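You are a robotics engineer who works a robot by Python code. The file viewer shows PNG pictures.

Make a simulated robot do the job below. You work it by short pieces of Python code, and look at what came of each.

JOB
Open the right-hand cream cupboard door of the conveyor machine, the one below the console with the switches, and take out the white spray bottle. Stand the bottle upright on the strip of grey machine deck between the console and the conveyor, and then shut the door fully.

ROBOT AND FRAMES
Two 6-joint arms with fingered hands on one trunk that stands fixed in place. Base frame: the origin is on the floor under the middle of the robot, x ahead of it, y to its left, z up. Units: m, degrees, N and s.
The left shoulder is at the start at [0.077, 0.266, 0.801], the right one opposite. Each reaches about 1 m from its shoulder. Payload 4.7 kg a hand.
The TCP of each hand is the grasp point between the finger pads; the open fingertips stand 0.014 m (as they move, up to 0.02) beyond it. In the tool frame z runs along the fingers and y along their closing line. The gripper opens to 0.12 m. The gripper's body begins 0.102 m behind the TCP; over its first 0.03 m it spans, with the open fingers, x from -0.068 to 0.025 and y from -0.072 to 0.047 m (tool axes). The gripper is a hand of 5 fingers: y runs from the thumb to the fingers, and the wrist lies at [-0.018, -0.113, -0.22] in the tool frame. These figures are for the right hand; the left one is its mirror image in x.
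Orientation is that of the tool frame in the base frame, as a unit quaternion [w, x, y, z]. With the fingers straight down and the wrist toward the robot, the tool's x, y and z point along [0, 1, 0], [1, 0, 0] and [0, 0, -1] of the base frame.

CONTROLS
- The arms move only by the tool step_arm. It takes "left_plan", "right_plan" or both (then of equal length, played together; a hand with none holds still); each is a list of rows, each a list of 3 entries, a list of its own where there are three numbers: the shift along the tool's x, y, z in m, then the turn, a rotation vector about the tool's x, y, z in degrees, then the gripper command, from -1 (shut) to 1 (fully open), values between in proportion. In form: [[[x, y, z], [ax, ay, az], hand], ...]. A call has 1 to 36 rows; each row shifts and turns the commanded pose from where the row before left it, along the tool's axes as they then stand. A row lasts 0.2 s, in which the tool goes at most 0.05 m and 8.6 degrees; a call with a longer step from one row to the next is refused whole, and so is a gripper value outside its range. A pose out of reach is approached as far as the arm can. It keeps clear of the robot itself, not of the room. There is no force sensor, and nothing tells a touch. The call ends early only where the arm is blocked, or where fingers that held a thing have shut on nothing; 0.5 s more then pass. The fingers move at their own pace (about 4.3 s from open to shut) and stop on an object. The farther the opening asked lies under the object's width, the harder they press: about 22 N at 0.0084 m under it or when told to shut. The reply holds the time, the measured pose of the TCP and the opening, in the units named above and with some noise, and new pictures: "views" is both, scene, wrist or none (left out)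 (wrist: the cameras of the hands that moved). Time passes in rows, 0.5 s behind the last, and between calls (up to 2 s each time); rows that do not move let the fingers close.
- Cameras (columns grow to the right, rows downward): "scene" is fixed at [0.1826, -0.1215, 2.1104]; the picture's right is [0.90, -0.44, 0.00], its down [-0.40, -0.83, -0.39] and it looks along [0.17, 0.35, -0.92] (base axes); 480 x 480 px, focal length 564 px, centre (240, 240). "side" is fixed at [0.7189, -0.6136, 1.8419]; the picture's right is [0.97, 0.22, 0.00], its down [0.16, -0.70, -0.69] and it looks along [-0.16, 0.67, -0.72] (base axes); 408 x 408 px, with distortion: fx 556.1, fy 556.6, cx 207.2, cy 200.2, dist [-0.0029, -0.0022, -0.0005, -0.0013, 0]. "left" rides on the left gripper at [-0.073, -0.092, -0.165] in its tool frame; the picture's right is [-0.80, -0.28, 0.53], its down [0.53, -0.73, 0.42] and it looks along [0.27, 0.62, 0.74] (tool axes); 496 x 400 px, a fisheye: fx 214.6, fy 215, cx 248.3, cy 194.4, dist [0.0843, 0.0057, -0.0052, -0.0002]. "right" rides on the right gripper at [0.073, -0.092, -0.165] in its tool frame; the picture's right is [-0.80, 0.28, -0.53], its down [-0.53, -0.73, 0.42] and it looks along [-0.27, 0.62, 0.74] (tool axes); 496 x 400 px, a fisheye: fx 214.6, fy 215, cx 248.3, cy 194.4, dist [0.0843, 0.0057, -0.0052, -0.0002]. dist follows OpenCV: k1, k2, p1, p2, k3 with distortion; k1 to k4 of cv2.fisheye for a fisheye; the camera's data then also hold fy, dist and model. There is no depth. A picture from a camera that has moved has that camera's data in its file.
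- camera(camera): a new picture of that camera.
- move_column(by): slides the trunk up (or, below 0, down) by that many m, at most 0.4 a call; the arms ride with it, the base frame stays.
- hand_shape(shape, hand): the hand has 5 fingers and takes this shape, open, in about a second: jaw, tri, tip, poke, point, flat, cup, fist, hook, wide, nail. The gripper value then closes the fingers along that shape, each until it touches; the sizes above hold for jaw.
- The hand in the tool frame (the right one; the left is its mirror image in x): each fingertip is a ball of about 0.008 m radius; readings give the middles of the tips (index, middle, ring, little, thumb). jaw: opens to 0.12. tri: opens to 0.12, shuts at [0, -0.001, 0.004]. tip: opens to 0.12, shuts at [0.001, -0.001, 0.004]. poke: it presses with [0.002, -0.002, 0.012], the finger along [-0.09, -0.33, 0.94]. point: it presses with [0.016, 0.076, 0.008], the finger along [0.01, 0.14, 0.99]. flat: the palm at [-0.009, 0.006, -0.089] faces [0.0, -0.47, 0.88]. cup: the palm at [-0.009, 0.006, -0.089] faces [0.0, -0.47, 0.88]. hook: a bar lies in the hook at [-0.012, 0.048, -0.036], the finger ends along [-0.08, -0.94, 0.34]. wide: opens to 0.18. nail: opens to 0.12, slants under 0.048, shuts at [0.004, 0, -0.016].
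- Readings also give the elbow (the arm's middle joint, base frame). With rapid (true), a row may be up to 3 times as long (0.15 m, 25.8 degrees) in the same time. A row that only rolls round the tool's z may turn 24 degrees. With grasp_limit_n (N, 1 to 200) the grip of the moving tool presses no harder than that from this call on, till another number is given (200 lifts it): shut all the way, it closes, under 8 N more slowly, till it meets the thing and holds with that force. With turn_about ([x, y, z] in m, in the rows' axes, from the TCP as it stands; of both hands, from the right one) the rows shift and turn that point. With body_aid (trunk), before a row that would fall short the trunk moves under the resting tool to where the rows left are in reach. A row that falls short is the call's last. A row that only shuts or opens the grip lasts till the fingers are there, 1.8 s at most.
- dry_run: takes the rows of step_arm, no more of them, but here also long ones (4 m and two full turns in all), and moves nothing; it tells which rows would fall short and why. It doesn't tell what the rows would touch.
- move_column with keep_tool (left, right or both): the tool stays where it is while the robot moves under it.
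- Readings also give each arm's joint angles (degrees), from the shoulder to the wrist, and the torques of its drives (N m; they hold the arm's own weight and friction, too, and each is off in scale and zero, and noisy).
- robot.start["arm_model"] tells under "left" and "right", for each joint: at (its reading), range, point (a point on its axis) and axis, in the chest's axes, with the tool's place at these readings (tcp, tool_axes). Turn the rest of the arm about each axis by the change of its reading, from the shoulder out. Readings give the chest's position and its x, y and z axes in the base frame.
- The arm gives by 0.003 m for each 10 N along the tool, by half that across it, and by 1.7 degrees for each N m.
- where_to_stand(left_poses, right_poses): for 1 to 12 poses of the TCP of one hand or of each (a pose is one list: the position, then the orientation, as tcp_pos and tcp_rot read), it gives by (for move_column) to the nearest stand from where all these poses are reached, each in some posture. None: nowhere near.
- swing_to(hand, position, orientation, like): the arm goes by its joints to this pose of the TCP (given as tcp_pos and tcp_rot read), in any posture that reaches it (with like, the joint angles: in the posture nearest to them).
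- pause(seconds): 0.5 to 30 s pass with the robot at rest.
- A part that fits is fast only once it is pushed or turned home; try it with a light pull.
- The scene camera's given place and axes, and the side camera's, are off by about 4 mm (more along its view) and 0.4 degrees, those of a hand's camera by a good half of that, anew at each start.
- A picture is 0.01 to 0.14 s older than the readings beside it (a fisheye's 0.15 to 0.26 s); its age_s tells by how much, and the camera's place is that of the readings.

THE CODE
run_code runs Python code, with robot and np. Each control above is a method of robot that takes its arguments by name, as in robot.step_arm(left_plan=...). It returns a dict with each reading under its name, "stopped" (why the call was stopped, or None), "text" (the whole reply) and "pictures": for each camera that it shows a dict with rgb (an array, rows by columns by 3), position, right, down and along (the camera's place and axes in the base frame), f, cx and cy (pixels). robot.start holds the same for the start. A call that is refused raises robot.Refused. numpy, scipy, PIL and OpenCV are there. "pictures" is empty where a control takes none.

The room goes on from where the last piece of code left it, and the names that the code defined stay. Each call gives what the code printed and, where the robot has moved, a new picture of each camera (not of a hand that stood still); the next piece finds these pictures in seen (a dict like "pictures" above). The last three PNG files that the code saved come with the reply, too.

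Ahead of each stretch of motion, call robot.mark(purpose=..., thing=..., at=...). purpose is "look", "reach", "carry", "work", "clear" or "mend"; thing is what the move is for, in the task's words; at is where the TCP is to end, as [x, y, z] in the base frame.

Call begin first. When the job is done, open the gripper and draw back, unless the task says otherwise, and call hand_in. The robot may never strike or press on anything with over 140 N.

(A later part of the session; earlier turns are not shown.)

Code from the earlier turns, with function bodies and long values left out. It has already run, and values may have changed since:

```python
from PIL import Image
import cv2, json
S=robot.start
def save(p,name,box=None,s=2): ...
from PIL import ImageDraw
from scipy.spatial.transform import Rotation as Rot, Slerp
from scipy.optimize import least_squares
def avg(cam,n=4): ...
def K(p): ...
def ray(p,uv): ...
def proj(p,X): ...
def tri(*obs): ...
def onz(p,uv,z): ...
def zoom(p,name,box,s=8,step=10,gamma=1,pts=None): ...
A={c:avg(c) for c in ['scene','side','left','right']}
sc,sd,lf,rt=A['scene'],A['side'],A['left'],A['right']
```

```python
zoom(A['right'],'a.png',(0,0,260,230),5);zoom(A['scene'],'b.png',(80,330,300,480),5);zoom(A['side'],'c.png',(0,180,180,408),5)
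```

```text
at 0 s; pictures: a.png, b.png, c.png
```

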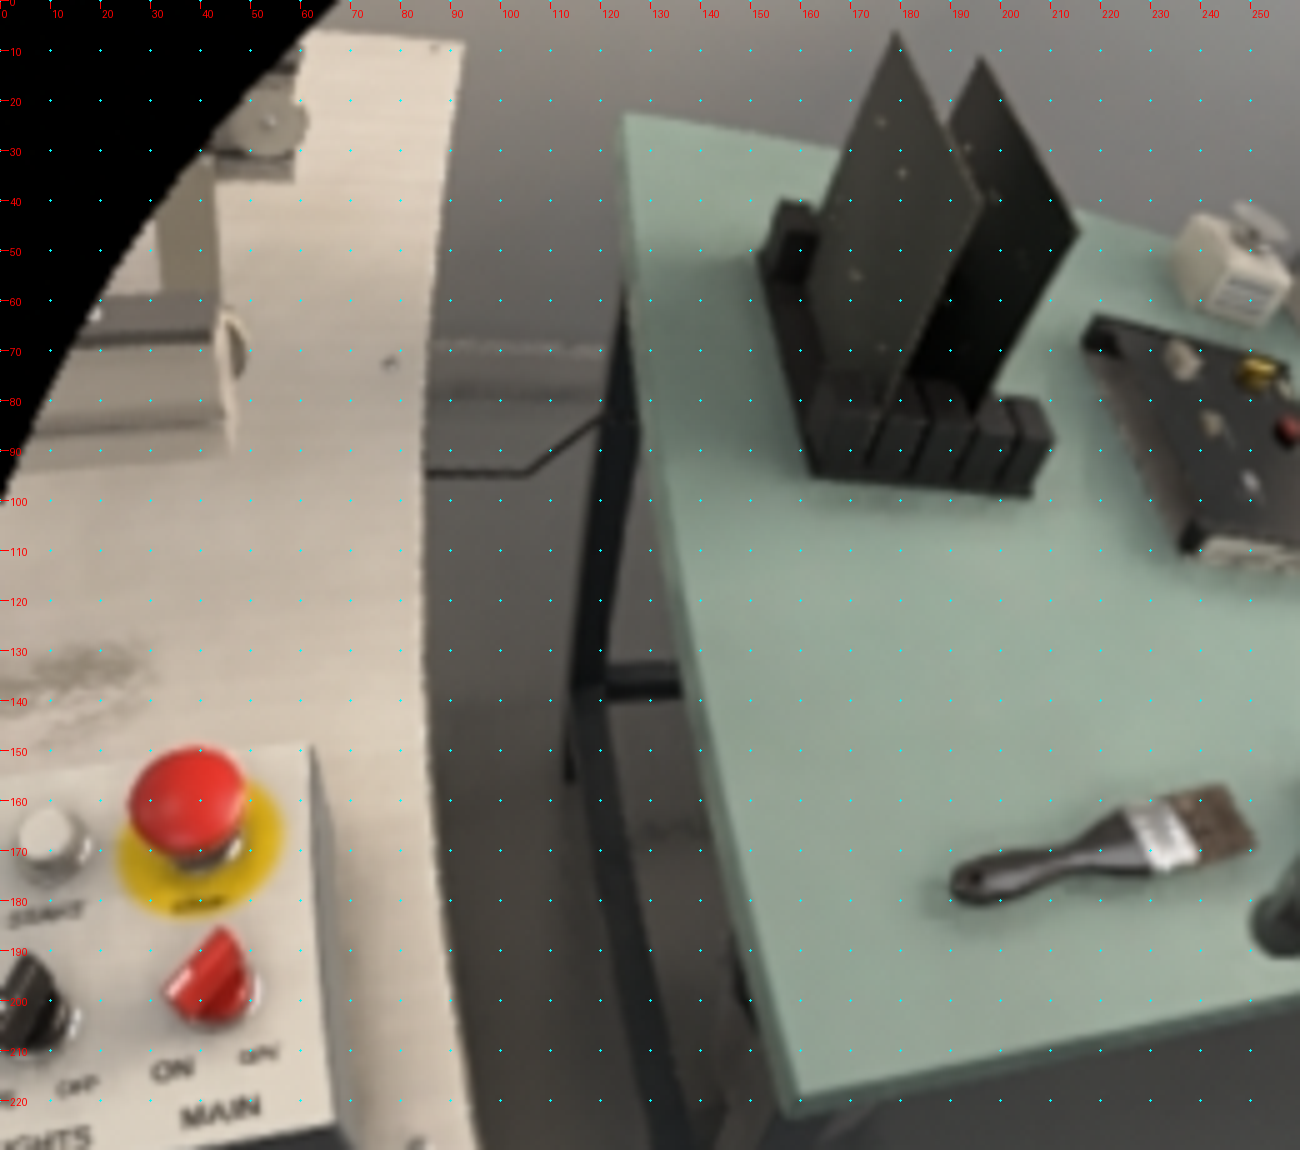

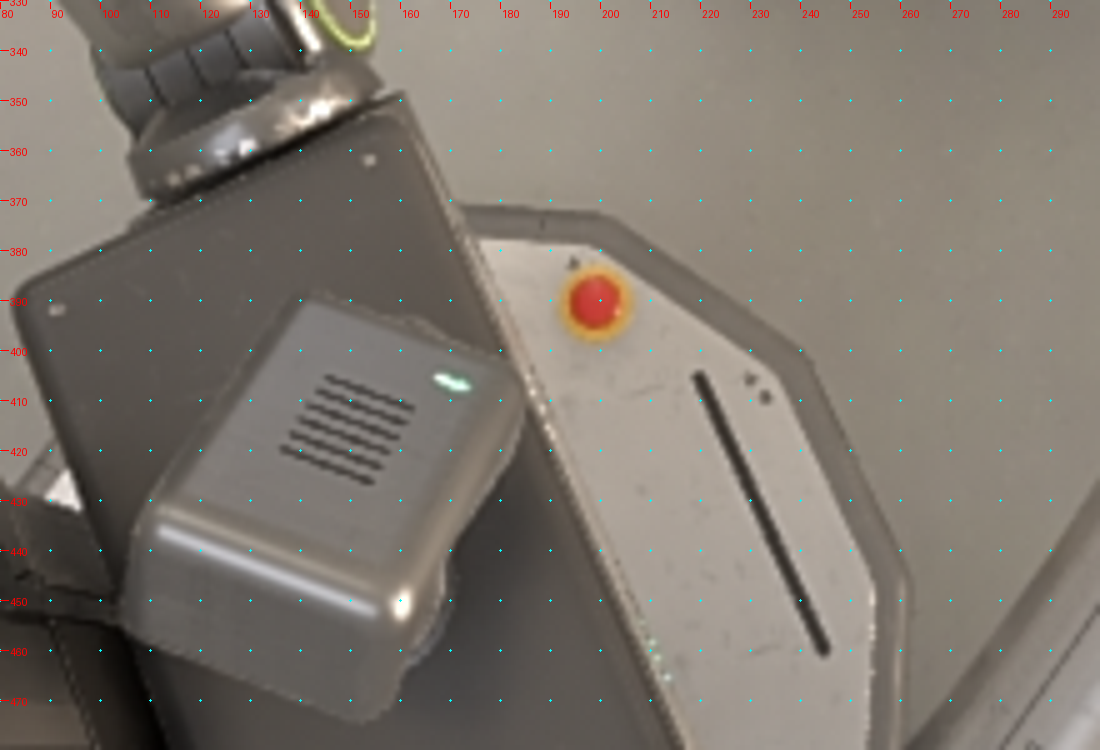

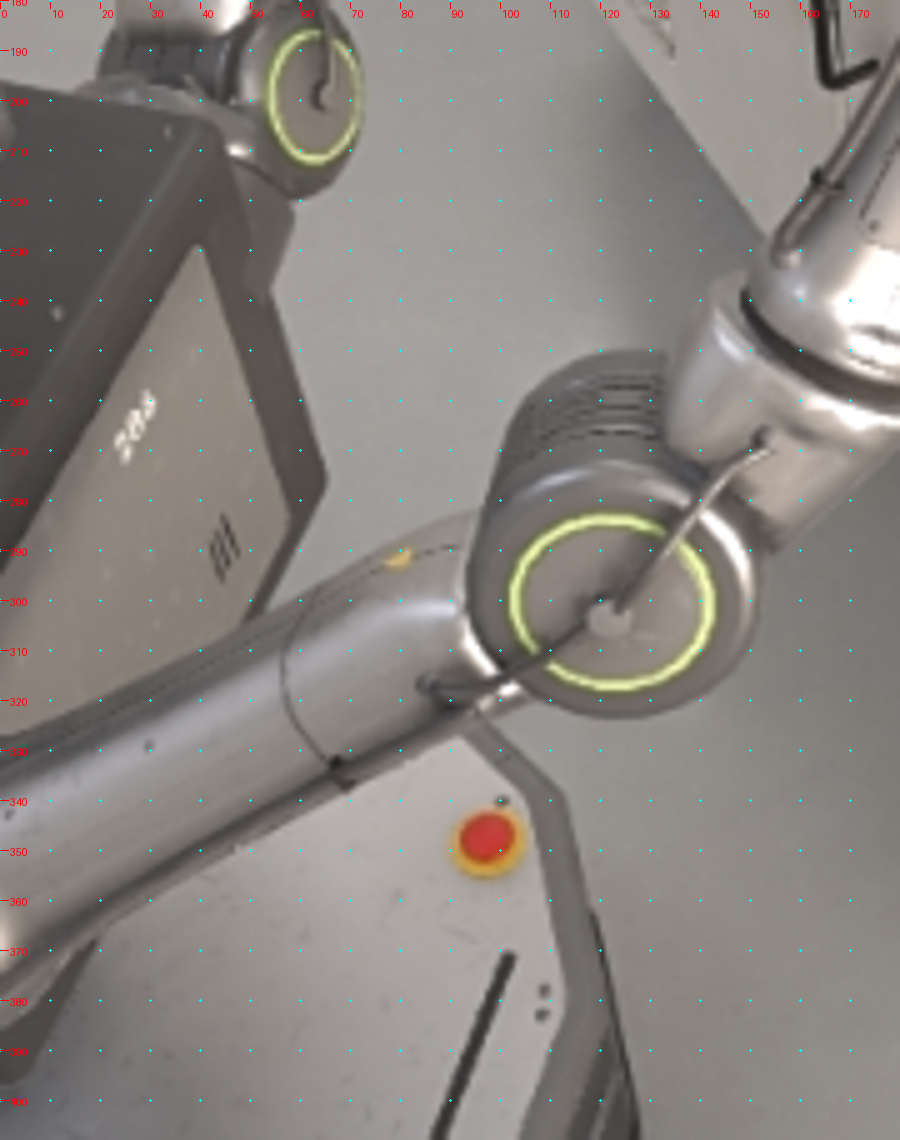

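```python
OBS={
'topfoot':dict(scene=(161.4,197.8),side=(173.8,162.2),left=(305.8,364.4)),
'botfoot':dict(scene=(167.2,218.2),side=(175.3,193),left=(321.2,352.2)),
'topcorner':dict(scene=(156.2,209.2),side=(162.4,166.7),left=(322.2,373)),
'botcorner':dict(scene=(162.3,229.2),side=(165.2,197.7),left=(334.8,358.2)),
'Lbotfoot':dict(scene=(132,206.8),side=(158.8,172.2),left=(304.2,389.3)),
'Ltopfoot':dict(scene=(123.5,186),side=(156,141.6)),
'gaptop':dict(scene=(139.8,182),side=(164.4,138.2),left=(283.7,394.8)),
'deckcorner':dict(scene=(349.3,239.4),side=(276.6,252.5),right=(96.2,237),left=(367.5,118.7)),
'screw1':dict(scene=(342.8,230),side=(277.6,241.3),right=(84,230),left=(359,125.5)),
'screw2':dict(scene=(382.8,96.8),side=(405.5,176.4),right=(78.2,72.6)),
'consFRb':dict(scene=(335,228.6),side=(271.6,236),right=(72.5,234.3)),
'consFRt':dict(scene=(338.4,220),right=(66.7,224.4),left=(354.4,113.8)),
'consBRt':dict(scene=(352.5,172.5),right=(62.2,149)),
'doorTR':dict(scene=(339,245),side=(273.3,263.3),left=(366.5,143.3)),
'doorBR':dict(scene=(313.4,305.7),side=(259.2,371.8),right=(105.5,273.4)),
'railscrew':dict(scene=(340.5,97.5),side=(347,134.4),left=(207.3,127.7),right=(19,62.7)),
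'railscrew2':dict(scene=(292.2,84),side=(315.3,108.8)),
'railendT':dict(scene=(357.5,107.5),side=(356.5,148.3),left=(220,112.5),right=(42.5,67.5)),
'railendB':dict(scene=(353.5,120.3),side=(353.2,165),left=(234,131),right=(46,90.5)),
'cable':dict(scene=(268.8,117.5),side=(291.4,140.5)),
'postfoot':dict(scene=(284.6,126.5),side=(298.3,152)),
'green':dict(scene=(298.8,165.3),left=(281.8,166.8)),
'estop':dict(scene=(336.6,174),left=(295.3,121),right=(37.4,159.8)),
'dispTR':dict(scene=(292.8,158.3),left=(271.3,177.8)),
'yellow':dict(scene=(183.6,171.5),side=(191.6,135),left=(280.3,339)),
'tablec':dict(side=(310,277.5),left=(370.3,73.6),right=(159.5,219.3)),
'baseES':dict(scene=(199,390.2),side=(97.3,347.3),left=(476,304.5)),
'baseslot':dict(scene=(219.8,404.8),side=(101.7,371.3)),
'basec1':dict(scene=(202,373),side=(112.5,339)),
'chestscrew':dict(scene=(153.8,362),side=(33.8,206.2)),
}
def adj(p,x):
    q=dict(p);R=Rot.from_rotvec(x[3:6]).as_matrix();q['position']=p['position']+x[:3]
    for k in ['right','down','along']: q[k]=R@p[k]
    return q
cams=['scene','side','left','right'];names=list(OBS)
X0=np.array([tri(*[(A[c],uv) for c,uv in OBS[n].items()])[0] for n in names])
def res(x):
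    r=[];C={c:adj(A[c],x[6*i:6*i+6]) for i,c in enumerate(cams)};X=x[24:].reshape(-1,3);D=dict(zip(names,X))
    for i,c in enumerate(cams):
        k=1 if i<2 else .65
        r+=list(x[6*i:6*i+3]/(.003*k))+list(x[6*i+3:6*i+6]/np.radians(.3*k))
    for n in names:
        for c,uv in OBS[n].items(): r+=list((proj(C[c],D[n])[0]-uv)/.5)
    for a,b in [('topfoot','botfoot'),('topcorner','botcorner'),('doorTR','doorBR'),('Ltopfoot','Lbotfoot')]: r+=list((D[a]-D[b])[:2]/.001)
    for a,b in [('deckcorner','screw1'),('screw1','screw2'),('screw1','consFRb'),('screw1','postfoot'),('doorTR','gaptop'),('topfoot','Ltopfoot')]: r.append((D[a]-D[b])[2]/.0015)
    return np.array(r)
sol=least_squares(res,np.r_[np.zeros(24),X0.ravel()],loss='soft_l1')
print(sol.cost,sol.x[:24].reshape(4,6)*[1000,1000,1000,57.3,57.3,57.3])
D=dict(zip(names,sol.x[24:].reshape(-1,3)));CX={c:sol.x[6*i:6*i+6] for i,c in enumerate(cams)}
u=D['doorTR']-D['Ltopfoot'];u[2]=0;u/=np.linalg.norm(u);v=np.array([-u[1],u[0],0]);print(u,v,np.degrees(np.arctan2(v[1],v[0])))
O=D['doorTR']*[1,1,0];MR=np.stack([u,v,[0,0,1]],1)
toM=lambda X:(np.array(X)-O)@MR
toB=lambda X:np.array(X)@MR.T+O
for n in names: print(n,D[n],toM(D[n]))
print('robot',toM([0,0,0]),toM([.077,.266,.8]),toM([.077,-.266,.8]))
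```

```text
17.532322981932985 [[ 1.637   0.8276  0.9946 -0.135  -0.0339 -0.0404]
 [ 0.0103 -0.1273 -1.2322 -0.0047  0.1794  0.1685]
 [-0.6504  0.3254 -0.345   0.1236  0.0255 -0.2137]
 [ 0.0055 -0.6356  0.4327  0.0322 -0.0398  0.0832]]
[ 0.7078 -0.7064  0.    ] [0.7064 0.7078 0.    ] 45.060082384718065
topfoot [0.3086 0.6512 0.6368] [-0.5285 -0.0003  0.6368]
botfoot [0.3084 0.6511 0.4961] [-0.5286 -0.0004  0.4961]
topcorner [0.2799 0.6227 0.6379] [-0.5287 -0.0407  0.6379]
botcorner [0.2799 0.6226 0.4954] [-0.5286 -0.0407  0.4954]
Lbotfoot [0.2235 0.7365 0.4966] [-0.649  -0.      0.4966]
Ltopfoot [0.2235 0.7365 0.6367] [-0.649   0.      0.6367]
gaptop [0.2681 0.6966 0.6924] [-0.5892  0.0032  0.6924]
deckcorner [0.6874 0.2614 0.7653] [ 0.015  -0.0086  0.7653]
screw1 [0.6848 0.2892 0.7671] [-0.0065  0.0092  0.7671]
screw2 [0.9999 0.6036 0.767 ] [-0.0056  0.4544  0.767 ]
consFRb [0.6675 0.3021 0.7678] [-0.0278  0.0061  0.7678]
consFRt [0.6671 0.3014 0.8251] [-0.0277  0.0054  0.8251]
consBRt [0.7689 0.4027 0.8266] [-0.0272  0.149   0.8266]
doorTR [0.6829 0.2781 0.6925] [0.     0.     0.6925]
doorBR [0.6833 0.2779 0.0972] [0.0005 0.0002 0.0972]
railscrew [0.8158 0.5739 0.9061] [-0.1149  0.3033  0.9061]
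railscrew2 [0.7236 0.6678 0.9059] [-0.2464  0.3047  0.9059]
railendT [0.8426 0.5317 0.9008] [-0.0661  0.2924  0.9008]
railendB [0.8466 0.5376 0.8355] [-0.0674  0.2993  0.8355]
cable [0.67   0.6832 0.7696] [-0.2952  0.2777  0.7696]
postfoot [0.6966 0.6382 0.7674] [-0.2447  0.2646  0.7674]
green [0.6499 0.4795 0.8334] [-0.1657  0.1193  0.8334]
estop [0.7174 0.4061 0.8508] [-0.066   0.1151  0.8508]
dispTR [0.6489 0.5092 0.8247] [-0.1873  0.1396  0.8247]
yellow [0.38   0.6182 0.7888] [-0.4546  0.0269  0.7888]
tablec [0.7738 0.1762 0.7961] [ 0.1363 -0.0079  0.7961]
baseES [0.1791 0.1603 0.2625] [-0.2735 -0.4392  0.2625]
baseslot [0.2191 0.091  0.2548] [-0.1961 -0.46    0.2548]
basec1 [0.2099 0.2086 0.244 ] [-0.2856 -0.3833  0.244 ]
chestscrew [0.1182 0.1611 0.8933] [-0.3171 -0.4816  0.8933]
robot [-0.2869 -0.6792  0.    ] [-0.4203 -0.4365  0.8   ] [-0.0445 -0.8131  0.8   ]
at 0 s; pictures: none, as the robot has not moved
```

```python
C={c:adj(A[c],CX[c]) for c in cams}
zoom(A['left'],'a.png',(420,230,496,380),8,gamma=.6);zoom(A['right'],'b.png',(40,350,180,400),8,gamma=.5);zoom(A['scene'],'c.png',(0,300,200,480),6,gamma=.7)
for uv in [(170,371),(202,373),(242,401),(262,447),(261,478)]: print(uv,onz(C['scene'],uv,.244))
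for uv in [(118,362),(128,405)]:
    for z in [.03,.1,.15]: print(uv,onz(C['side'],uv,z))
o,d=ray(C['side'],(65,276));print(o+d*(.137-o[0])/d[0])
o,d=ray(C['side'],(54,240));print(o+d*(.137-o[0])/d[0])
o,d=ray(C['side'],(42,205));print(o+d*(.137-o[0])/d[0])
```

```text
(170, 371) [0.1191 0.2608 0.244 ]
(202, 373) [0.2104 0.209  0.244 ]
(242, 401) [0.2889 0.0722 0.244 ]
(262, 447) [ 0.2838 -0.0795  0.244 ]
(261, 478) [ 0.2408 -0.1575  0.244 ]
(118, 362) [0.1914 0.2366 0.03  ]
(118, 362) [0.2118 0.2037 0.1   ]
(118, 362) [0.2263 0.1803 0.15  ]
(128, 405) [0.2762 0.0965 0.03  ]
(128, 405) [0.2933 0.0691 0.1   ]
(128, 405) [0.3055 0.0494 0.15  ]
[0.137  0.1694 0.6138]
[0.137  0.1707 0.7641]
[0.137  0.1672 0.8958]
at 0 s; pictures: a.png, b.png, c.png
```

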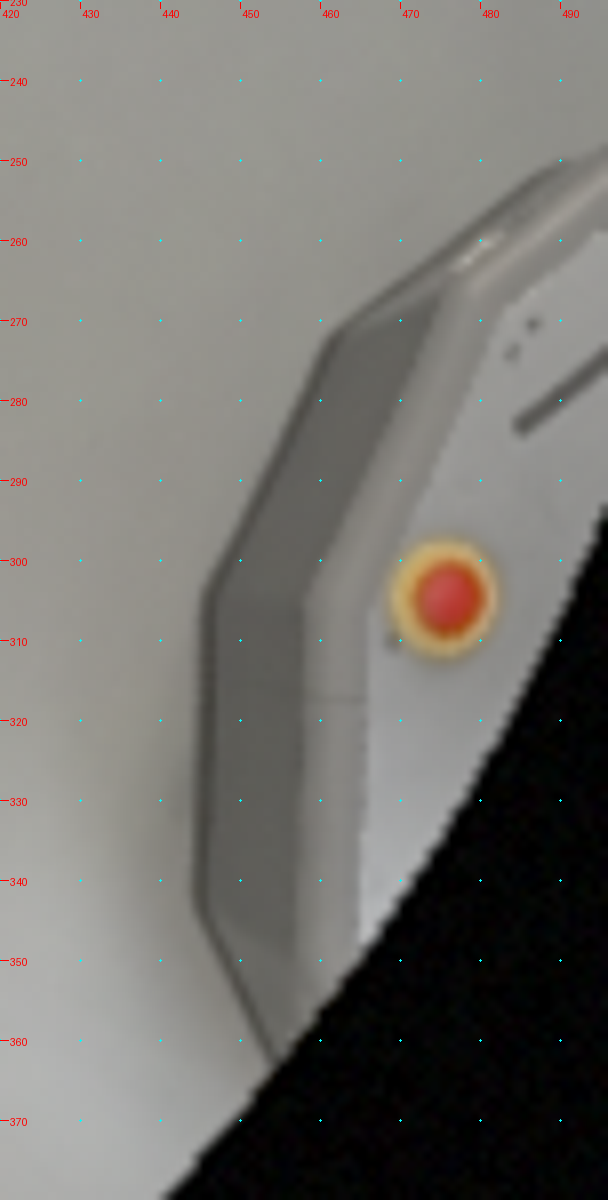

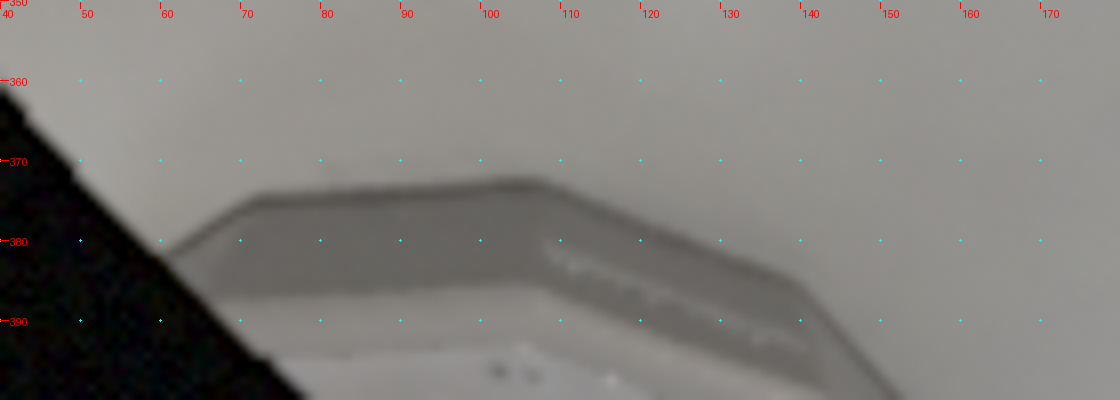

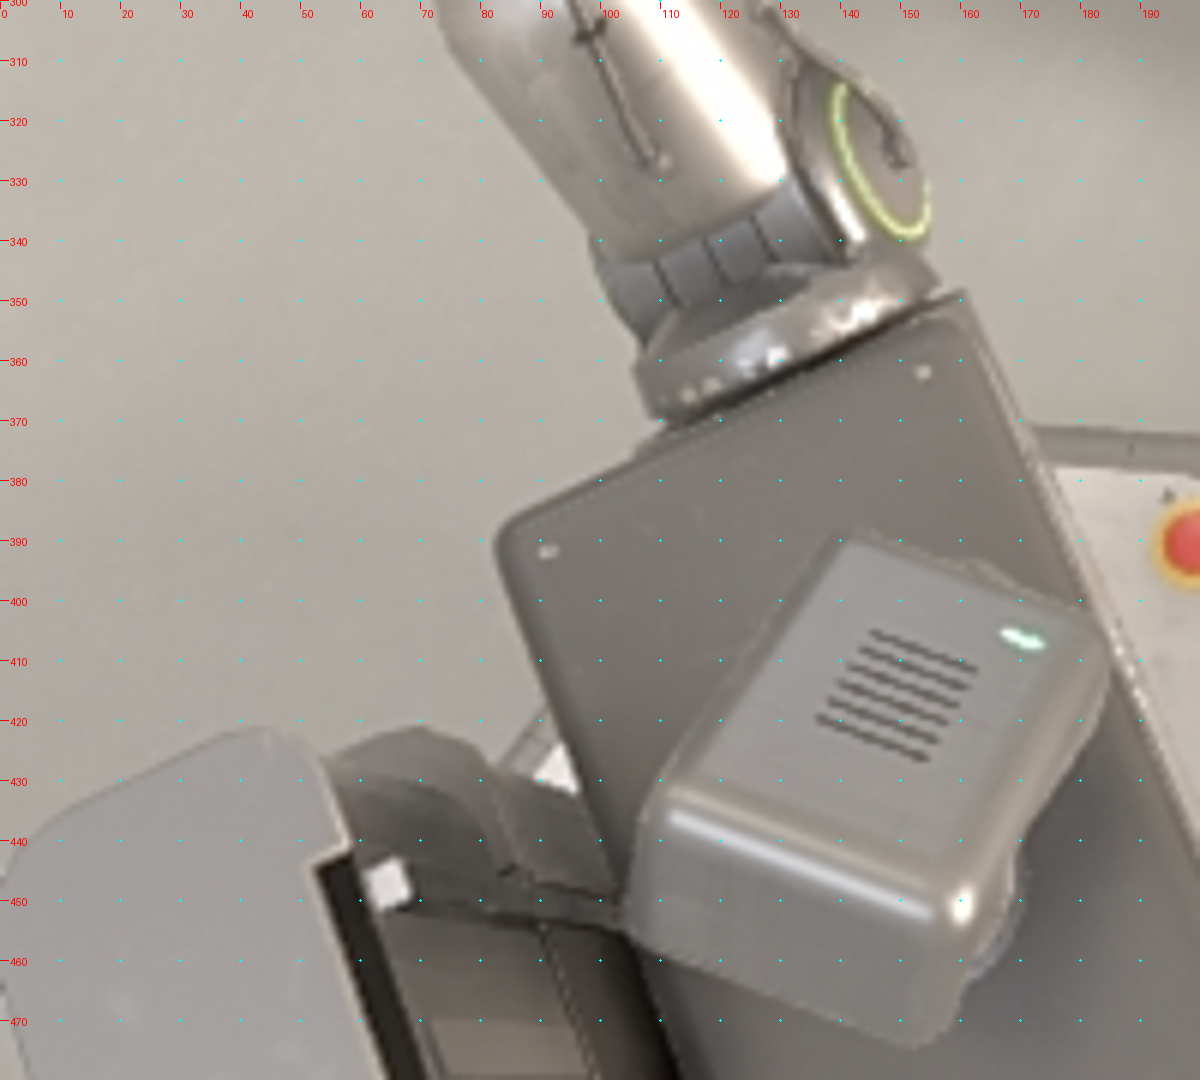

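```python
AM=S['arm_model']
def q2R(q): return Rot.from_quat([q[1],q[2],q[3],q[0]]).as_matrix()
def R2q(R):
    q=Rot.from_matrix(R).as_quat();return [float(q[3]),float(q[0]),float(q[1]),float(q[2])]
def rod(a,t):
    Kx=np.array([[0,-a[2],a[1]],[a[2],0,-a[0]],[-a[1],a[0],0]]);return np.eye(3)+np.sin(t)*Kx+(1-np.cos(t))*Kx@Kx
JI=[0,1,3,4,5,6]
MD={}
for h in ['left','right']:
    m=AM[h];ax=np.array(m['axis'])[JI];ax/=np.linalg.norm(ax,axis=1)[:,None]
    MD[h]=dict(at=np.array(m['at'])[JI],rng=np.array(m['range'])[JI],pt=np.array(m['point'])[JI],ax=ax,tcp=np.array(m['tcp']),R=Rot.from_matrix(np.array(m['tool_axes']).T).as_matrix(),p2=np.array(m['point'][2]))
CR=np.array(S['chest axes']).T;CP=np.array(S['chest position'])
def fk(h,q,H):
    m=MD[h];R=CR.copy();t=np.array([CP[0],CP[1],H]);pts=[];axs=[]
    for i in range(6):
        p=R@m['pt'][i]+t;a=R@m['ax'][i];pts.append(p);axs.append(a)
        Q=rod(a,np.radians(q[i]-m['at'][i]));R=Q@R;t=Q@(t-p)+p
    return R@m['tcp']+t,R@m['R'],np.array(pts),np.array(axs)
def ik(h,p,R,H,q0,it=60):
    q=np.array(q0,float);rng=MD[h]['rng']
    for k in range(it):
        P,Q,pts,axs=fk(h,q,H);e=np.r_[p-P,.3*cv2.Rodrigues(R@Q.T)[0].ravel()]
        if np.linalg.norm(e)<2e-4: break
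        J=np.vstack([np.cross(axs,P-pts).T,.3*axs.T])
        dq=np.degrees(np.linalg.solve(J.T@J+1e-4*np.eye(6),J.T@e));dq*=min(1,25/np.abs(dq).max())
        q=np.clip(q+dq,rng[:,0],rng[:,1])
    return q,np.linalg.norm(e)
rs=np.random.RandomState(0)
def ikall(h,p,R,H,n=24):
    out=[];rng=MD[h]['rng']
    for i in range(n):
        q,e=ik(h,p,R,H,rs.uniform(rng[:,0],rng[:,1]),40)
        if e<1e-3 and not any(np.abs(q-o).max()<3 for o in out): out.append(q)
    return out
for h in ['left','right']:
    P,Q,pts,axs=fk(h,MD[h]['at'],CP[2]);print(P,S[h+'_tcp_pos'],pts, (pts[-2:]-P)@Q)
# hand shape overlay
def toolpts(st,h,L): return np.array(L)@q2R(st[h+'_tcp_rot']).T+st[h+'_tcp_pos']
G=[[0,y,z] for y in np.arange(-.12,.081,.04) for z in np.arange(-.2,.01,.04)]
zoom(C['side'],'a.png',(140,0,270,130),8,pts=toolpts(S,'left',G+S['left_fingertips']))
zoom(C['side'],'b.png',(200,110,350,260),7,pts=toolpts(S,'right',[[-.06,g[1],g[2]] for g in G]+S['right_fingertips']))
import inspect
print([m for m in dir(robot) if not m.startswith('_')])
```

```text
[0.4627 0.5216 0.985 ] [0.4663, 0.5222, 0.9805] [[0.0694 0.1923 0.8012]
 [0.0771 0.2675 0.8024]
 [0.0407 0.5743 1.0989]
 [0.138  0.5786 1.1483]
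 [0.3486 0.5388 1.205 ]
 [0.3819 0.5389 1.1611]] [[ 0.0178 -0.1134 -0.2204]
 [ 0.0178 -0.0803 -0.1764]]
[0.6986 0.0946 1.0391] [0.7032, 0.0966, 1.0344] [[ 0.0696 -0.1902  0.8011]
 [ 0.0893 -0.256   0.8326]
 [ 0.4353 -0.0788  1.0122]
 [ 0.5028 -0.0282  1.0815]
 [ 0.5847  0.0763  1.2592]
 [ 0.6178  0.0764  1.2154]] [[-0.0179 -0.1134 -0.2204]
 [-0.0179 -0.0804 -0.1765]]
['Refused', 'start']
at 0 s; pictures: a.png, b.png
```

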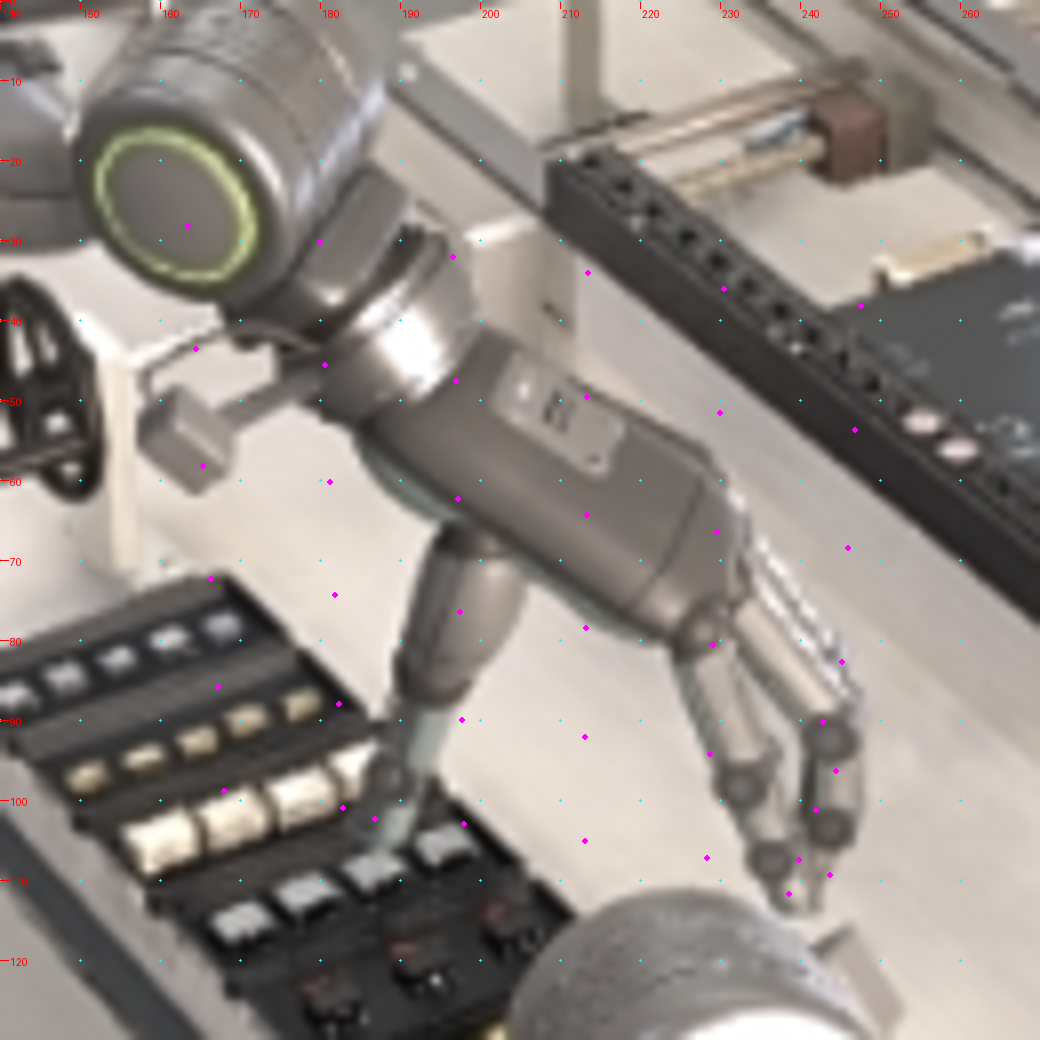

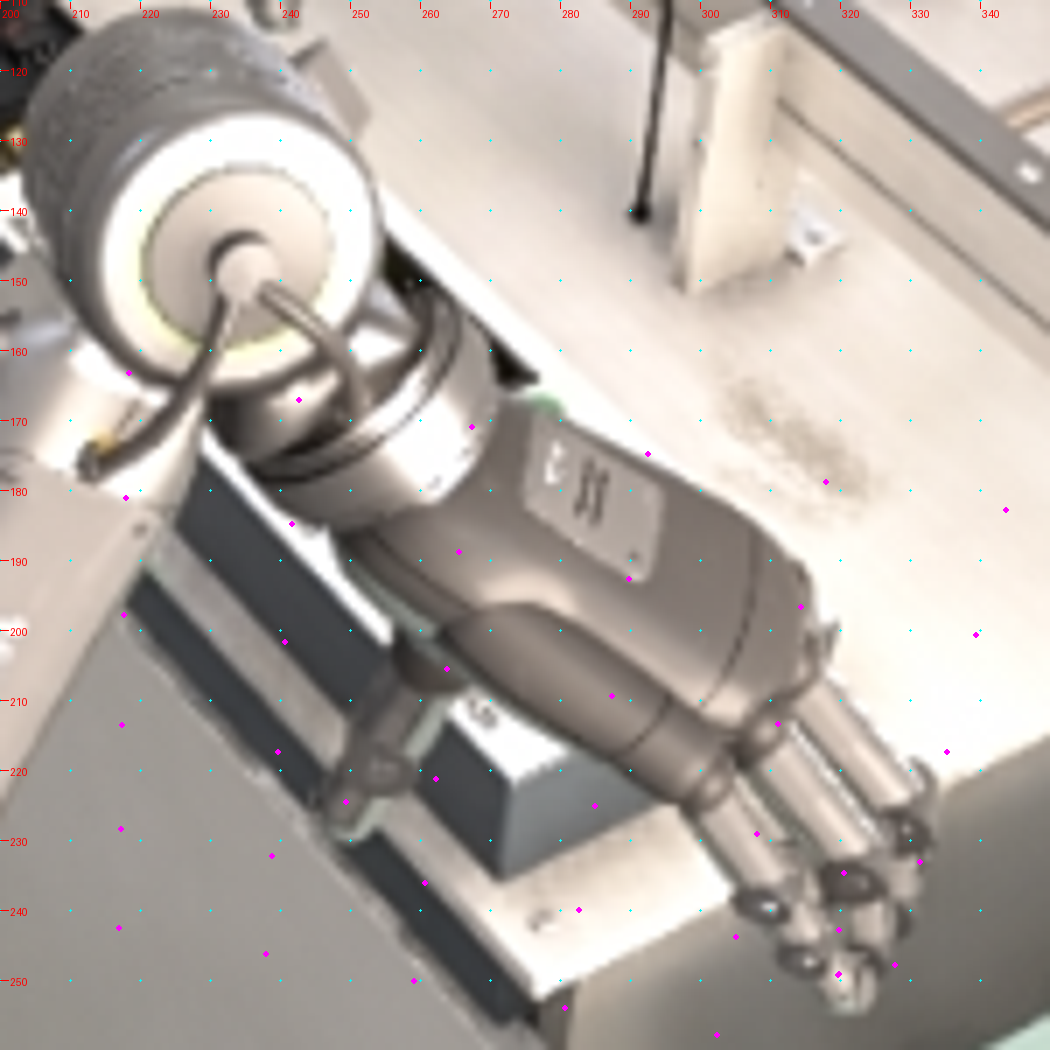

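```python
def Rz(a): return rod(np.array([0,0,1.]),np.radians(a))
def ori(h,head,pitch=0,roll=0):
    # head: heading of tool z in base; pitch: down; index side up at roll 0
    a=np.radians(head);p=np.radians(pitch)
    z=np.array([np.cos(a)*np.cos(p),np.sin(a)*np.cos(p),-np.sin(p)])
    y=np.array([-np.sin(a),np.cos(a),0])*(1 if h=='left' else -1)
    return np.stack([np.cross(y,z),y,z],1)@Rz(roll)
HINGE=np.array([0,0.0,0])
def doorpt(p,ang): return toB(Rz(ang)@(np.array(p)-HINGE)+HINGE)
def sdbox(X,lo,hi):
    lo=np.array(lo);hi=np.array(hi);d=np.abs(X-(lo+hi)/2)-(hi-lo)/2
    return np.linalg.norm(np.maximum(d,0),axis=1)+np.minimum(d.max(1),0)
def seg(a,b,r,n): return [np.r_[a+(b-a)*t,r] for t in np.linspace(0,1,n)]
def handsph(h,P,R,op=.12):
    w=op/2+.008;L=[]
    for x,zt in [(-.007,.004),(.013,.005),(.033,0),(.052,-.02)]:
        k=np.array([x*1.15-.004,.036,-.082 if x<.05 else -.09]);t=np.array([x,w,zt]);m=np.array([x,.043+.4*w,-.04 if x<.05 else -.052])
        L+=seg(k,m,.012,3)+seg(m,t,.009,4)[1:]
    for x in [-.008,.02,.048]:
        L+=seg(np.array([x,.025,-.098]),np.array([.018+(x-.018)*.6,-.04,-.14]),.021,4)
    L+=seg(np.array([-.005,-.03,-.11]),np.array([0,-.035-.3*w,-.055]),.018,3)+seg(np.array([0,-.035-.3*w,-.055]),np.array([0,-w,.003]),.01,5)
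    L+=[np.array([.018,-.068,-.16,.036]),np.array([-.078,-.098,-.173,.022])]
    L=np.array(L)
    if h=='right': L[:,0]*=-1
    L[:,:3]=L[:,:3]@R.T+P;return L
def armsph(h,q,H,op=.12):
    P,R,p,a=fk(h,q,H)
    return dict(sh=np.array([np.r_[p[1],.072]]),up=np.array(seg(p[1]+(p[2]-p[1])*.15,p[1]+(p[2]-p[1])*.35,.056,3)+seg(p[1]+(p[2]-p[1])*.45,p[2],.042,7)),el=np.array(seg(p[2]-.02*a[2],p[2]+.02*a[2],.062,2)+[np.r_[p[3],.05]]),fo=np.array(seg(p[3],p[4],.04,7)),wr=np.array(seg(p[4]-.018*a[4],p[4]+.018*a[4],.047,2)),ha=handsph(h,P,R,op))
BOX=dict(leftbody=([-1.19,0,.09],[-.589,.9,.767]),top=([-1.19,-.009,.69],[.015,.9,.767]),rwall=([-.025,.02,.09],[0,.9,.767]),floor=([-1.19,.02,0],[0,.9,.125]),
 console=([-.41,.005,.76],[-.027,.15,.828]),knobs=([-.39,.035,.76],[-.04,.135,.856]),trays=([-.84,0,.76],[-.425,.17,.797]),rail=([-1.2,.29,.835],[-.064,.335,.908]),light=([-.8,.26,.88],[-.31,.31,.97]),post=([-.258,.264,.76],[-.243,.31,.9]),cable=([-.31,.272,.76],[-.28,.285,.95]),
 wheel=([-.96,.03,.76],[-.82,.16,.93]),lhandle=([-.655,-.047,.49],[-.643,0,.644]),table=([.136,-.008,0],[1.5,.7,.797]))
def clear(h,q,H,ang,op=.12,skip=(),extra=None):
    sp=armsph(h,q,H,op);out={}
    if extra is not None: sp['obj']=extra
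    for n,s in sp.items():
        X=toM(s[:,:3]);r=s[:,3]
        for b,(lo,hi) in BOX.items(): out[n,b]=(sdbox(X,lo,hi)-r).min()
        Xd=(X-HINGE)@Rz(ang)+HINGE
        out[n,'door']=(sdbox(Xd,[-.587,0,.097],[0,.02,.693])-r).min()
        out[n,'handle']=(sdbox(Xd,[-.535,-.047,.49],[-.523,0,.644])-r).min()
        if n not in('sh','up'):
            out[n,'chest']=(sdbox(s[:,:3],[-.05,-.18,H-.2],[.137,.18,H+.1])-r).min()
            out[n,'head']=(sdbox(s[:,:3],[-.06,-.1,H],[.15,.1,H+.35])-r).min()
            out[n,'col']=(sdbox(s[:,:3],[-.25,-.12,0],[-.03,.12,1.6])-r).min()
            out[n,'base']=(np.hypot(np.maximum(np.hypot(s[:,0],s[:,1])-.3,0),np.maximum(s[:,2]-.27,0))-r).min()
    return sorted([(round(float(d),3),k) for k,d in out.items() if k not in skip])
def marg(h,q): r=MD[h]['rng'];return np.minimum(q-r[:,0],r[:,1]-q).min()
import time
t0=time.time();RES=[]
for h in ['left','right']:
  for H in [.8,.9,1.0,1.1,1.2]:
    for pitch in [0,25,45]:
      for y0 in ([-25,0,20] if h=='left' else [0,25]):
        p0=doorpt([-.5286,-.04,.58],0)
        for q0 in ikall(h,p0,ori(h,45+y0,pitch),H,8):
          for y1 in ([-35,-15,5] if h=='left' else [0,25]):
            q=q0;ok=True;cl=[];mm=[];qs=[]
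            for ang in np.linspace(0,40,6):
                q,e=ik(h,doorpt([-.5286,-.04,.58],ang),ori(h,45+ang+y0+(y1-y0)*ang/40,pitch),H,q,25)
                if e>1e-3: ok=False;break
                cl.append(clear(h,q,H,ang,.012,skip=[('ha','door'),('ha','handle'),('ha','leftbody')])[0]);mm.append(marg(h,q));qs.append(q)
            if ok and min(cl)[0]>0: RES.append((h,H,pitch,y0,y1,min(cl),round(min(mm)),q0.round(),q.round(),np.abs(np.array(qs)[:,4]).min().round()))
print(time.time()-t0)
for r in RES: print(*r)
```

```text
4.777056932449341
at 0 s; pictures: none, as the robot has not moved
```

```python
SK=[('ha','door'),('ha','handle'),('ha','leftbody')]
for h in ['left','right']:
  print(h,clear(h,MD[h]['at'],.8,0)[:3])
  for H in [.8,1.0,1.2,1.4]:
    for pitch in [0,30,55]:
      for ang in [0,40]:
       for y0 in [-30,0,30]:
        for q in ikall(h,doorpt([-.5286,-.04,.58],ang),ori(h,45+ang+y0,pitch),H,10):
            print(h,H,pitch,ang,y0,q.round(),clear(h,q,H,ang,.012,skip=SK)[0])
```

```text
left [(0.114, ('ha', 'knobs')), (0.142, ('ha', 'console')), (0.153, ('ha', 'light'))]
left 0.8 0 0 -30 [ -51.   53.  143.  -55.  -79. -169.] (0.036, ('ha', 'lhandle'))
left 0.8 0 0 -30 [-51.  53. 143. 125.  79.  11.] (0.036, ('ha', 'lhandle'))
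left 1.0 0 0 -30 [ -41.   26.  112.  -81.  -52. -154.] (0.036, ('ha', 'lhandle'))
left 1.0 0 0 -30 [-41.  26. 112.  99.  52.  26.] (0.036, ('ha', 'lhandle'))
left 1.0 0 0 0 [-28.  14. 113. 104.  79.   5.] (0.062, ('ha', 'lhandle'))
left 1.0 30 0 -30 [-44.  39. 130. -36. -65. 161.] (0.036, ('ha', 'lhandle'))
left 1.0 30 0 -30 [-44.  39. 130. 144.  65. -19.] (0.036, ('ha', 'lhandle'))
left 1.0 30 0 0 [-27.  25. 130. 137.  98. -27.] (0.058, ('ha', 'lhandle'))
left 1.0 30 0 0 [-27.  25. 130. -43. -98. 153.] (0.058, ('ha', 'lhandle'))
left 1.0 55 0 -30 [-37.  54. 137.  -5. -89. 145.] (0.036, ('ha', 'lhandle'))
left 1.2 0 0 -30 [-25.  16.  66.  67.  55.  62.] (0.036, ('ha', 'lhandle'))
left 1.2 0 0 0 [-17.  10.  67.  91.  76.  40.] (0.062, ('ha', 'lhandle'))
left 1.2 0 0 0 [ -17.   10.   67.  -89.  -76. -140.] (0.062, ('ha', 'lhandle'))
left 1.2 0 0 30 [ -1.  10.  55. 111. 102.  37.] (0.089, ('ha', 'lhandle'))
left 1.2 0 0 30 [  -1.   10.   55.  -69. -102. -143.] (0.089, ('ha', 'lhandle'))
left 1.2 30 0 -30 [-33.  21.  94. 118.  42.  -2.] (0.036, ('ha', 'lhandle'))
left 1.2 30 0 0 [-23.  14.  94. 125.  74.  -6.] (0.058, ('ha', 'lhandle'))
left 1.2 30 0 30 [ -9.  14.  84. 133. 103.   3.] (0.056, ('ha', 'top'))
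left 1.2 55 0 -30 [-31.  28. 106. 155.  62. -44.] (0.036, ('ha', 'lhandle'))
left 1.2 55 0 -30 [-31.  28. 106. -25. -61. 136.] (0.036, ('ha', 'lhandle'))
left 1.2 55 0 0 [-21.  22. 103. -27. -90. 149.] (0.044, ('ha', 'top'))
left 1.2 55 0 0 [-21.  22. 103. 153.  90. -31.] (0.044, ('ha', 'top'))
left 1.2 55 0 30 [ -9.  23.  94. 162. 113. -11.] (-0.009, ('ha', 'top'))
left 1.2 55 0 30 [  -9.   24.   94.  -18. -113.  169.] (-0.009, ('ha', 'top'))
left 1.4 30 0 -30 [-5. 15. 21. 62. 46. 64.] (0.036, ('ha', 'lhandle'))
left 1.4 30 0 -30 [  -5.   15.   21. -118.  -46. -116.] (0.036, ('ha', 'lhandle'))
left 1.4 30 0 0 [  3.  10.  21. 101.  57.  44.] (0.058, ('ha', 'lhandle'))
left 1.4 30 0 0 [   3.   11.   21.  -79.  -57. -136.] (0.058, ('ha', 'lhandle'))
left 1.4 55 0 -30 [-16.  18.  58. 127.  36. -17.] (0.036, ('ha', 'lhandle'))
left 1.4 55 0 -30 [-16.  18.  58. -53. -36. 163.] (0.036, ('ha', 'lhandle'))
left 1.4 55 0 0 [ -7.  15.  54. 140.  61. -10.] (0.044, ('ha', 'top'))
left 1.4 55 0 30 [  6.  16.  38. 156.  76.   5.] (-0.009, ('ha', 'top'))
left 1.4 55 40 -30 [ -21.  -18.   62.  -70.  -74. -172.] (-0.064, ('el', 'col'))
left 1.4 55 40 -30 [-21. -18.  62. 110.  74.   8.] (-0.064, ('el', 'col'))
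left 1.4 55 40 0 [ -11.  -14.   59.  -44.  -92. -157.] (0.004, ('el', 'col'))
left 1.4 55 40 0 [-11. -14.  59. 136.  92.  23.] (0.004, ('el', 'col'))
right [(0.218, ('el', 'head')), (0.235, ('ha', 'table')), (0.249, ('el', 'chest'))]
at 0 s; pictures: none, as the robot has not moved
```

```python
for z in [1.0,1.2,1.4,1.6]: print(z,[onz(C['scene'],uv,z)[:2] for uv in [(45,421),(57,440),(3,440),(62,478)]])
for z in [.25,.8,.9]: print(z,[onz(C['scene'],uv,z)[:2] for uv in [(70,421),(82,428),(88,452),(104,452),(66,450)]])
t0=time.time();RES=[];h='left'
for roll in [0,180]:
  for H in [1.0,1.1,1.2,1.3,1.4]:
    for pitch in [0,20,35,50]:
      for y0 in ([-35,-15] if roll==0 else [-10,10,30]):
        p0=doorpt([-.5286,-.04,.58],0)
        for q0 in ikall(h,p0,ori(h,45+y0,pitch,roll),H,10):
          for y1 in ([-60,-40,-20] if roll==0 else [-45,-30,-10]):
            q=q0;ok=True;cl=[];mm=[];qs=[]
            for ang in np.linspace(0,40,6):
                q,e=ik(h,doorpt([-.5286,-.04,.58],ang),ori(h,45+ang+y0+(y1-y0)*ang/40,pitch,roll),H,q,25)
                if e>1e-3: ok=False;break
                cl.append(clear(h,q,H,ang,.012,skip=SK)[0]);mm.append(marg(h,q));qs.append(q)
            if ok and min(cl)[0]>0: RES.append((roll,H,pitch,y0,y1,min(cl),round(min(mm)),q0.round(),q.round(),np.abs(np.array(qs)[:,4]).min().round()))
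print(time.time()-t0)
for r in RES: print(*r)
```

```text
1.0 [array([-0.1027,  0.1241]), array([-0.0935,  0.082 ]), array([-0.1836,  0.126 ]), array([-0.1066,  0.016 ])]
1.2 [array([-0.0511,  0.08  ]), array([-0.0435,  0.0455]), array([-0.1174,  0.0816]), array([-0.0543, -0.0086])]
1.4 [array([0.0005, 0.036 ]), array([0.0065, 0.0091]), array([-0.0512,  0.0372]), array([-0.0019, -0.0332])]
1.6 [array([ 0.0522, -0.008 ]), array([ 0.0564, -0.0274]), array([ 0.015 , -0.0071]), array([ 0.0504, -0.0578])]
0.25 [array([-0.2256,  0.2547]), array([-0.1988,  0.2183]), array([-0.2063,  0.1434]), array([-0.1619,  0.1217]), array([-0.2654,  0.1787])]
0.8 [array([-0.1045,  0.1438]), array([-0.0856,  0.1181]), array([-0.0909,  0.0654]), array([-0.0596,  0.0501]), array([-0.1326,  0.0903])]
0.9 [array([-0.0825,  0.1236]), array([-0.0651,  0.0999]), array([-0.0699,  0.0512]), array([-0.041 ,  0.0371]), array([-0.1084,  0.0742])]
9.161787748336792
180 1.3 0 10 -45 (0.023, ('el', 'col')) 19 [-14.  19.  31.  19.  68. -78.] [-33.  -4.  45.  -9.  77. -89.] 68.0
180 1.3 0 30 -45 (0.023, ('el', 'col')) 19 [-15.  14.  43.  43.  60. -98.] [-33.  -4.  45.  -9.  77. -89.] 60.0
180 1.3 50 -10 -45 (0.012, ('el', 'col')) 16 [-26.  37.  68. -49.  31.  17.] [-50.  -2.  97. -88.  22.  21.] 21.0
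180 1.3 50 -10 -45 (0.012, ('el', 'col')) 9 [ -26.   37.   68.  131.  -31. -163.] [ -50.   -2.   97.   92.  -22. -159.] 21.0
180 1.3 50 10 -45 (0.012, ('el', 'col')) 13 [ -29.   33.   78.  124.  -10. -146.] [ -50.   -2.   97.   92.  -22. -159.] 10.0
180 1.3 50 30 -45 (0.012, ('el', 'col')) 16 [-28.  28.  84. -28. -12.  12.] [-50.  -2.  97. -88.  22.  21.] 2.0
180 1.4 35 10 -45 (0.033, ('el', 'col')) 21 [-14.  23.  36.   2.  38. -42.] [-36.  -2.  58. -20.  40. -57.] 37.0
180 1.4 35 30 -45 (0.03, ('ha', 'top')) 21 [-15.  18.  47.  43.  27. -75.] [-36.  -2.  58. -20.  40. -57.] 27.0
180 1.4 50 -10 -45 (0.036, ('ha', 'top')) 22 [-10.  31.  31. -38.  47.  -7.] [-39.  -1.  72. -50.  24. -17.] 24.0
180 1.4 50 -10 -30 (0.006, ('el', 'col')) 18 [-10.  31.  31. -38.  47.  -7.] [-39.  -5.  72. -21.  18. -40.] 18.0
180 1.4 50 10 -45 (0.023, ('ha', 'top')) 22 [-17.  27.  48. -24.  25.  -7.] [-39.  -1.  72. -50.  24. -17.] 23.0
180 1.4 50 10 -30 (0.006, ('el', 'col')) 18 [-17.  27.  48. -24.  25.  -7.] [-39.  -5.  72. -21.  18. -40.] 17.0
180 1.4 50 30 -45 (0.013, ('ha', 'top')) 22 [-18.  23.  56.  39.   9. -58.] [-39.  -1.  72. -50.  24. -17.] 9.0
180 1.4 50 30 -30 (0.006, ('el', 'col')) 18 [-18.  23.  56.  39.   9. -58.] [-39.  -5.  72. -21.  18. -40.] 9.0
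at 0 s; pictures: none, as the robot has not moved
```

```python
def pose7(p,R): return [float(x) for x in p]+R2q(R)
for ang in [25,30,35]:
  for pitch in [15,30,45]:
    for rel in [-50,-65]:
      p=doorpt([-.5286,-.04,.585],ang);R=ori('left',45+ang+rel,pitch);a=np.radians(45+ang+rel);p=p+.012*np.array([np.cos(a),np.sin(a),0])
      r=robot.where_to_stand(left_poses=[pose7(p,R)])
      print(ang,pitch,rel,r['text'][:100].replace('\n',' '))
      for H in [1.1,1.2,1.3,1.4]:
        q,e=ik('left',p,R,H,[-33,10,90,110,42,0])
        if e<1e-3: print('     ',H,q.round(),clear('left',q,H,ang,.012,skip=SK)[0],fk('left',q,H)[2][2])
```

```text
25 15 -50 by: 0.5
      1.1 [-54. -12. 111.  69.  37.  24.] (-0.059, ('el', 'col')) [-0.2308  0.1414  0.8117]
      1.2 [-44.  -8.  90.  61.  47.  38.] (-0.018, ('el', 'col')) [-0.194   0.1832  0.8671]
      1.3 [-32.  -4.  62.  57.  59.  53.] (0.02, ('el', 'col')) [-0.1251  0.222   0.9189]
25 15 -65 by: 0.2
      1.1 [-56.  -3. 110.  57.  29.  39.] (-0.003, ('el', 'col')) [-0.2633  0.1973  0.8268]
      1.2 [-47.  -1.  89.  47.  40.  53.] (0.023, ('el', 'col')) [-0.2187  0.2242  0.8788]
      1.3 [-34.   0.  61.  41.  54.  65.] (0.052, ('el', 'col')) [-0.1449  0.2534  0.9266]
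25 30 -50 by: 0.5
      1.1 [-56. -13. 122. 102.  34. -18.] (-0.071, ('el', 'col')) [-0.235   0.1291  0.8213]
      1.2 [-48.  -9. 102.  86.  38.   4.] (-0.032, ('el', 'col')) [-0.2094  0.1691  0.8829]
      1.3 [-38.  -5.  79.  75.  45.  24.] (0.006, ('el', 'col')) [-0.1601  0.2072  0.9397]
      1.4 [-22.  -3.  44.  65.  55.  48.] (0.041, ('el', 'col')) [-0.0627  0.2433  0.9927]
25 30 -65 by: 0.2
      1.1 [-58.  -4. 121. 101.  24. -14.] (-0.009, ('el', 'col')) [-0.2721  0.1891  0.8391]
      1.2 [-50.  -2. 102.  76.  27.  14.] (0.011, ('el', 'col')) [-0.2371  0.2122  0.8969]
      1.3 [-40.  -1.  78.  59.  36.  37.] (0.038, ('el', 'col')) [-0.1825  0.2393  0.9501]
      1.4 [-24.   1.  43.  47.  51.  57.] (0.067, ('el', 'col')) [-0.0804  0.2687  0.9978]
25 45 -50 by: 0.5
      1.1 [-53. -12. 131. 128.  47. -53.] (-0.064, ('el', 'col')) [-0.2274  0.136   0.8108]
      1.2 [-48.  -9. 113. 116.  43. -34.] (-0.033, ('el', 'col')) [-0.2094  0.1683  0.8832]
      1.3 [-40.  -6.  91. 103.  43. -12.] (0.001, ('el', 'col')) [-0.1719  0.2026  0.9478]
      1.4 [-29.  -3.  64.  88.  45.  12.] (0.034, ('el', 'col')) [-0.1043  0.2355  1.0082]
25 45 -65 by: 0.3
      1.1 [-57.  -4. 131. 137.  37. -59.] (-0.009, ('el', 'col')) [-0.2668  0.1914  0.8322]
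      1.2 [-51.  -3. 112. 119.  31. -38.] (0.006, ('el', 'col')) [-0.2391  0.2075  0.8996]
      1.3 [-43.  -1.  91.  96.  30. -10.] (0.03, ('el', 'col')) [-0.1961  0.2312  0.9603]
      1.4 [-31.   0.  64.  73.  34.  20.] (0.056, ('el', 'col')) [-0.1253  0.2575  1.0164]
30 15 -50 by: None
      1.1 [-56. -22. 110.  58.  38.  29.] (-0.117, ('el', 'col')) [-0.2055  0.0694  0.828 ]
      1.2 [-45. -15.  89.  57.  51.  39.] (-0.07, ('el', 'col')) [-0.1809  0.1307  0.8748]
      1.3 [-32. -10.  61.  57.  64.  52.] (-0.018, ('el', 'col')) [-0.116   0.183   0.9212]
30 15 -65 by: 0.5
      1.1 [-59. -14. 110.  46.  30.  43.] (-0.076, ('el', 'col')) [-0.2452  0.1189  0.8371]
      1.2 [-48.  -9.  89.  44.  43.  51.] (-0.034, ('el', 'col')) [-0.2106  0.1666  0.8847]
      1.3 [-35.  -6.  61.  43.  57.  61.] (0.009, ('el', 'col')) [-0.1417  0.2102  0.9289]
30 30 -50 by: None
      1.2 [-49. -18. 101.  78.  40.   8.] (-0.092, ('el', 'col')) [-0.1927  0.1077  0.8942]
      1.3 [-38. -12.  78.  72.  50.  25.] (-0.039, ('el', 'col')) [-0.1508  0.1621  0.9445]
      1.4 [-22.  -7.  43.  67.  61.  47.] (0.008, ('el', 'col')) [-0.0537  0.2095  0.9934]
30 30 -65 by: None
      1.1 [-62. -17. 121.  87.  20.  -7.] (-0.075, ('el', 'col')) [-0.2469  0.0964  0.8524]
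      1.2 [-52. -11. 101.  68.  29.  17.] (-0.055, ('el', 'col')) [-0.2252  0.1451  0.9049]
      1.3 [-41.  -7.  78.  57.  40.  35.] (-0.012, ('el', 'col')) [-0.1776  0.1897  0.9541]
      1.4 [-25.  -4.  43.  50.  55.  54.] (0.03, ('el', 'col')) [-0.0785  0.2313  0.9987]
30 45 -50 by: None
      1.2 [-50. -19. 112. 106.  42. -30.] (-0.101, ('el', 'col')) [-0.1907  0.0984  0.8975]
      1.3 [-41. -13.  91.  96.  46.  -9.] (-0.049, ('el', 'col')) [-0.1624  0.1519  0.9546]
      1.4 [-29.  -8.  63.  87.  50.  14.] (-0.004, ('el', 'col')) [-0.098   0.1979  1.0105]
30 45 -65 by: 0.6
      1.1 [-61. -19. 131. 131.  30. -62.] (-0.086, ('el', 'col')) [-0.2366  0.0846  0.8487]
      1.2 [-53. -13. 112. 109.  30. -34.] (-0.069, ('el', 'col')) [-0.2242  0.1315  0.9098]
      1.3 [-44.  -9.  91.  89.  33.  -7.] (-0.025, ('el', 'col')) [-0.1897  0.1759  0.9658]
      1.4 [-32.  -5.  63.  73.  39.  19.] (0.015, ('el', 'col')) [-0.1229  0.2163  1.0185]
35 15 -50 by: None
      1.2 [-46. -22.  86.  53.  56.  40.] (-0.115, ('el', 'col')) [-0.1614  0.0842  0.884 ]
      1.3 [-31. -15.  58.  58.  70.  51.] (-0.053, ('el', 'col')) [-0.0997  0.1483  0.9233]
35 15 -65 by: None
      1.2 [-49. -17.  87.  40.  47.  50.] (-0.087, ('el', 'col')) [-0.1943  0.113   0.8928]
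      1.3 [-35. -11.  59.  44.  63.  58.] (-0.031, ('el', 'col')) [-0.1302  0.1702  0.9311]
35 30 -50 by: None
      1.3 [-38. -18.  75.  69.  55.  27.] (-0.079, ('el', 'col')) [-0.1352  0.1216  0.9499]
      1.4 [-20. -11.  38.  69.  67.  48.] (-0.022, ('el', 'col')) [-0.0344  0.1792  0.9938]
35 30 -65 by: None
      1.2 [-54. -20. 100.  58.  32.  22.] (-0.117, ('el', 'col')) [-0.2037  0.0826  0.9176]
      1.3 [-42. -14.  76.  55.  45.  34.] (-0.057, ('el', 'col')) [-0.1652  0.1435  0.9593]
      1.4 [-24.  -9.  40.  53.  60.  52.] (-0.005, ('el', 'col')) [-0.0658  0.1968  0.9991]
35 45 -50 by: None
      1.3 [-41. -19.  89.  90.  49.  -5.] (-0.094, ('el', 'col')) [-0.1466  0.1059  0.9633]
      1.4 [-28. -13.  61.  85.  55.  16.] (-0.038, ('el', 'col')) [-0.085   0.1636  1.013 ]
35 45 -65 by: None
      1.3 [-45. -16.  89.  82.  36.  -3.] (-0.076, ('el', 'col')) [-0.1758  0.1241  0.974 ]
      1.4 [-32. -10.  62.  72.  45.  19.] (-0.024, ('el', 'col')) [-0.1132  0.1777  1.0211]
at 0 s; pictures: scene, side
```

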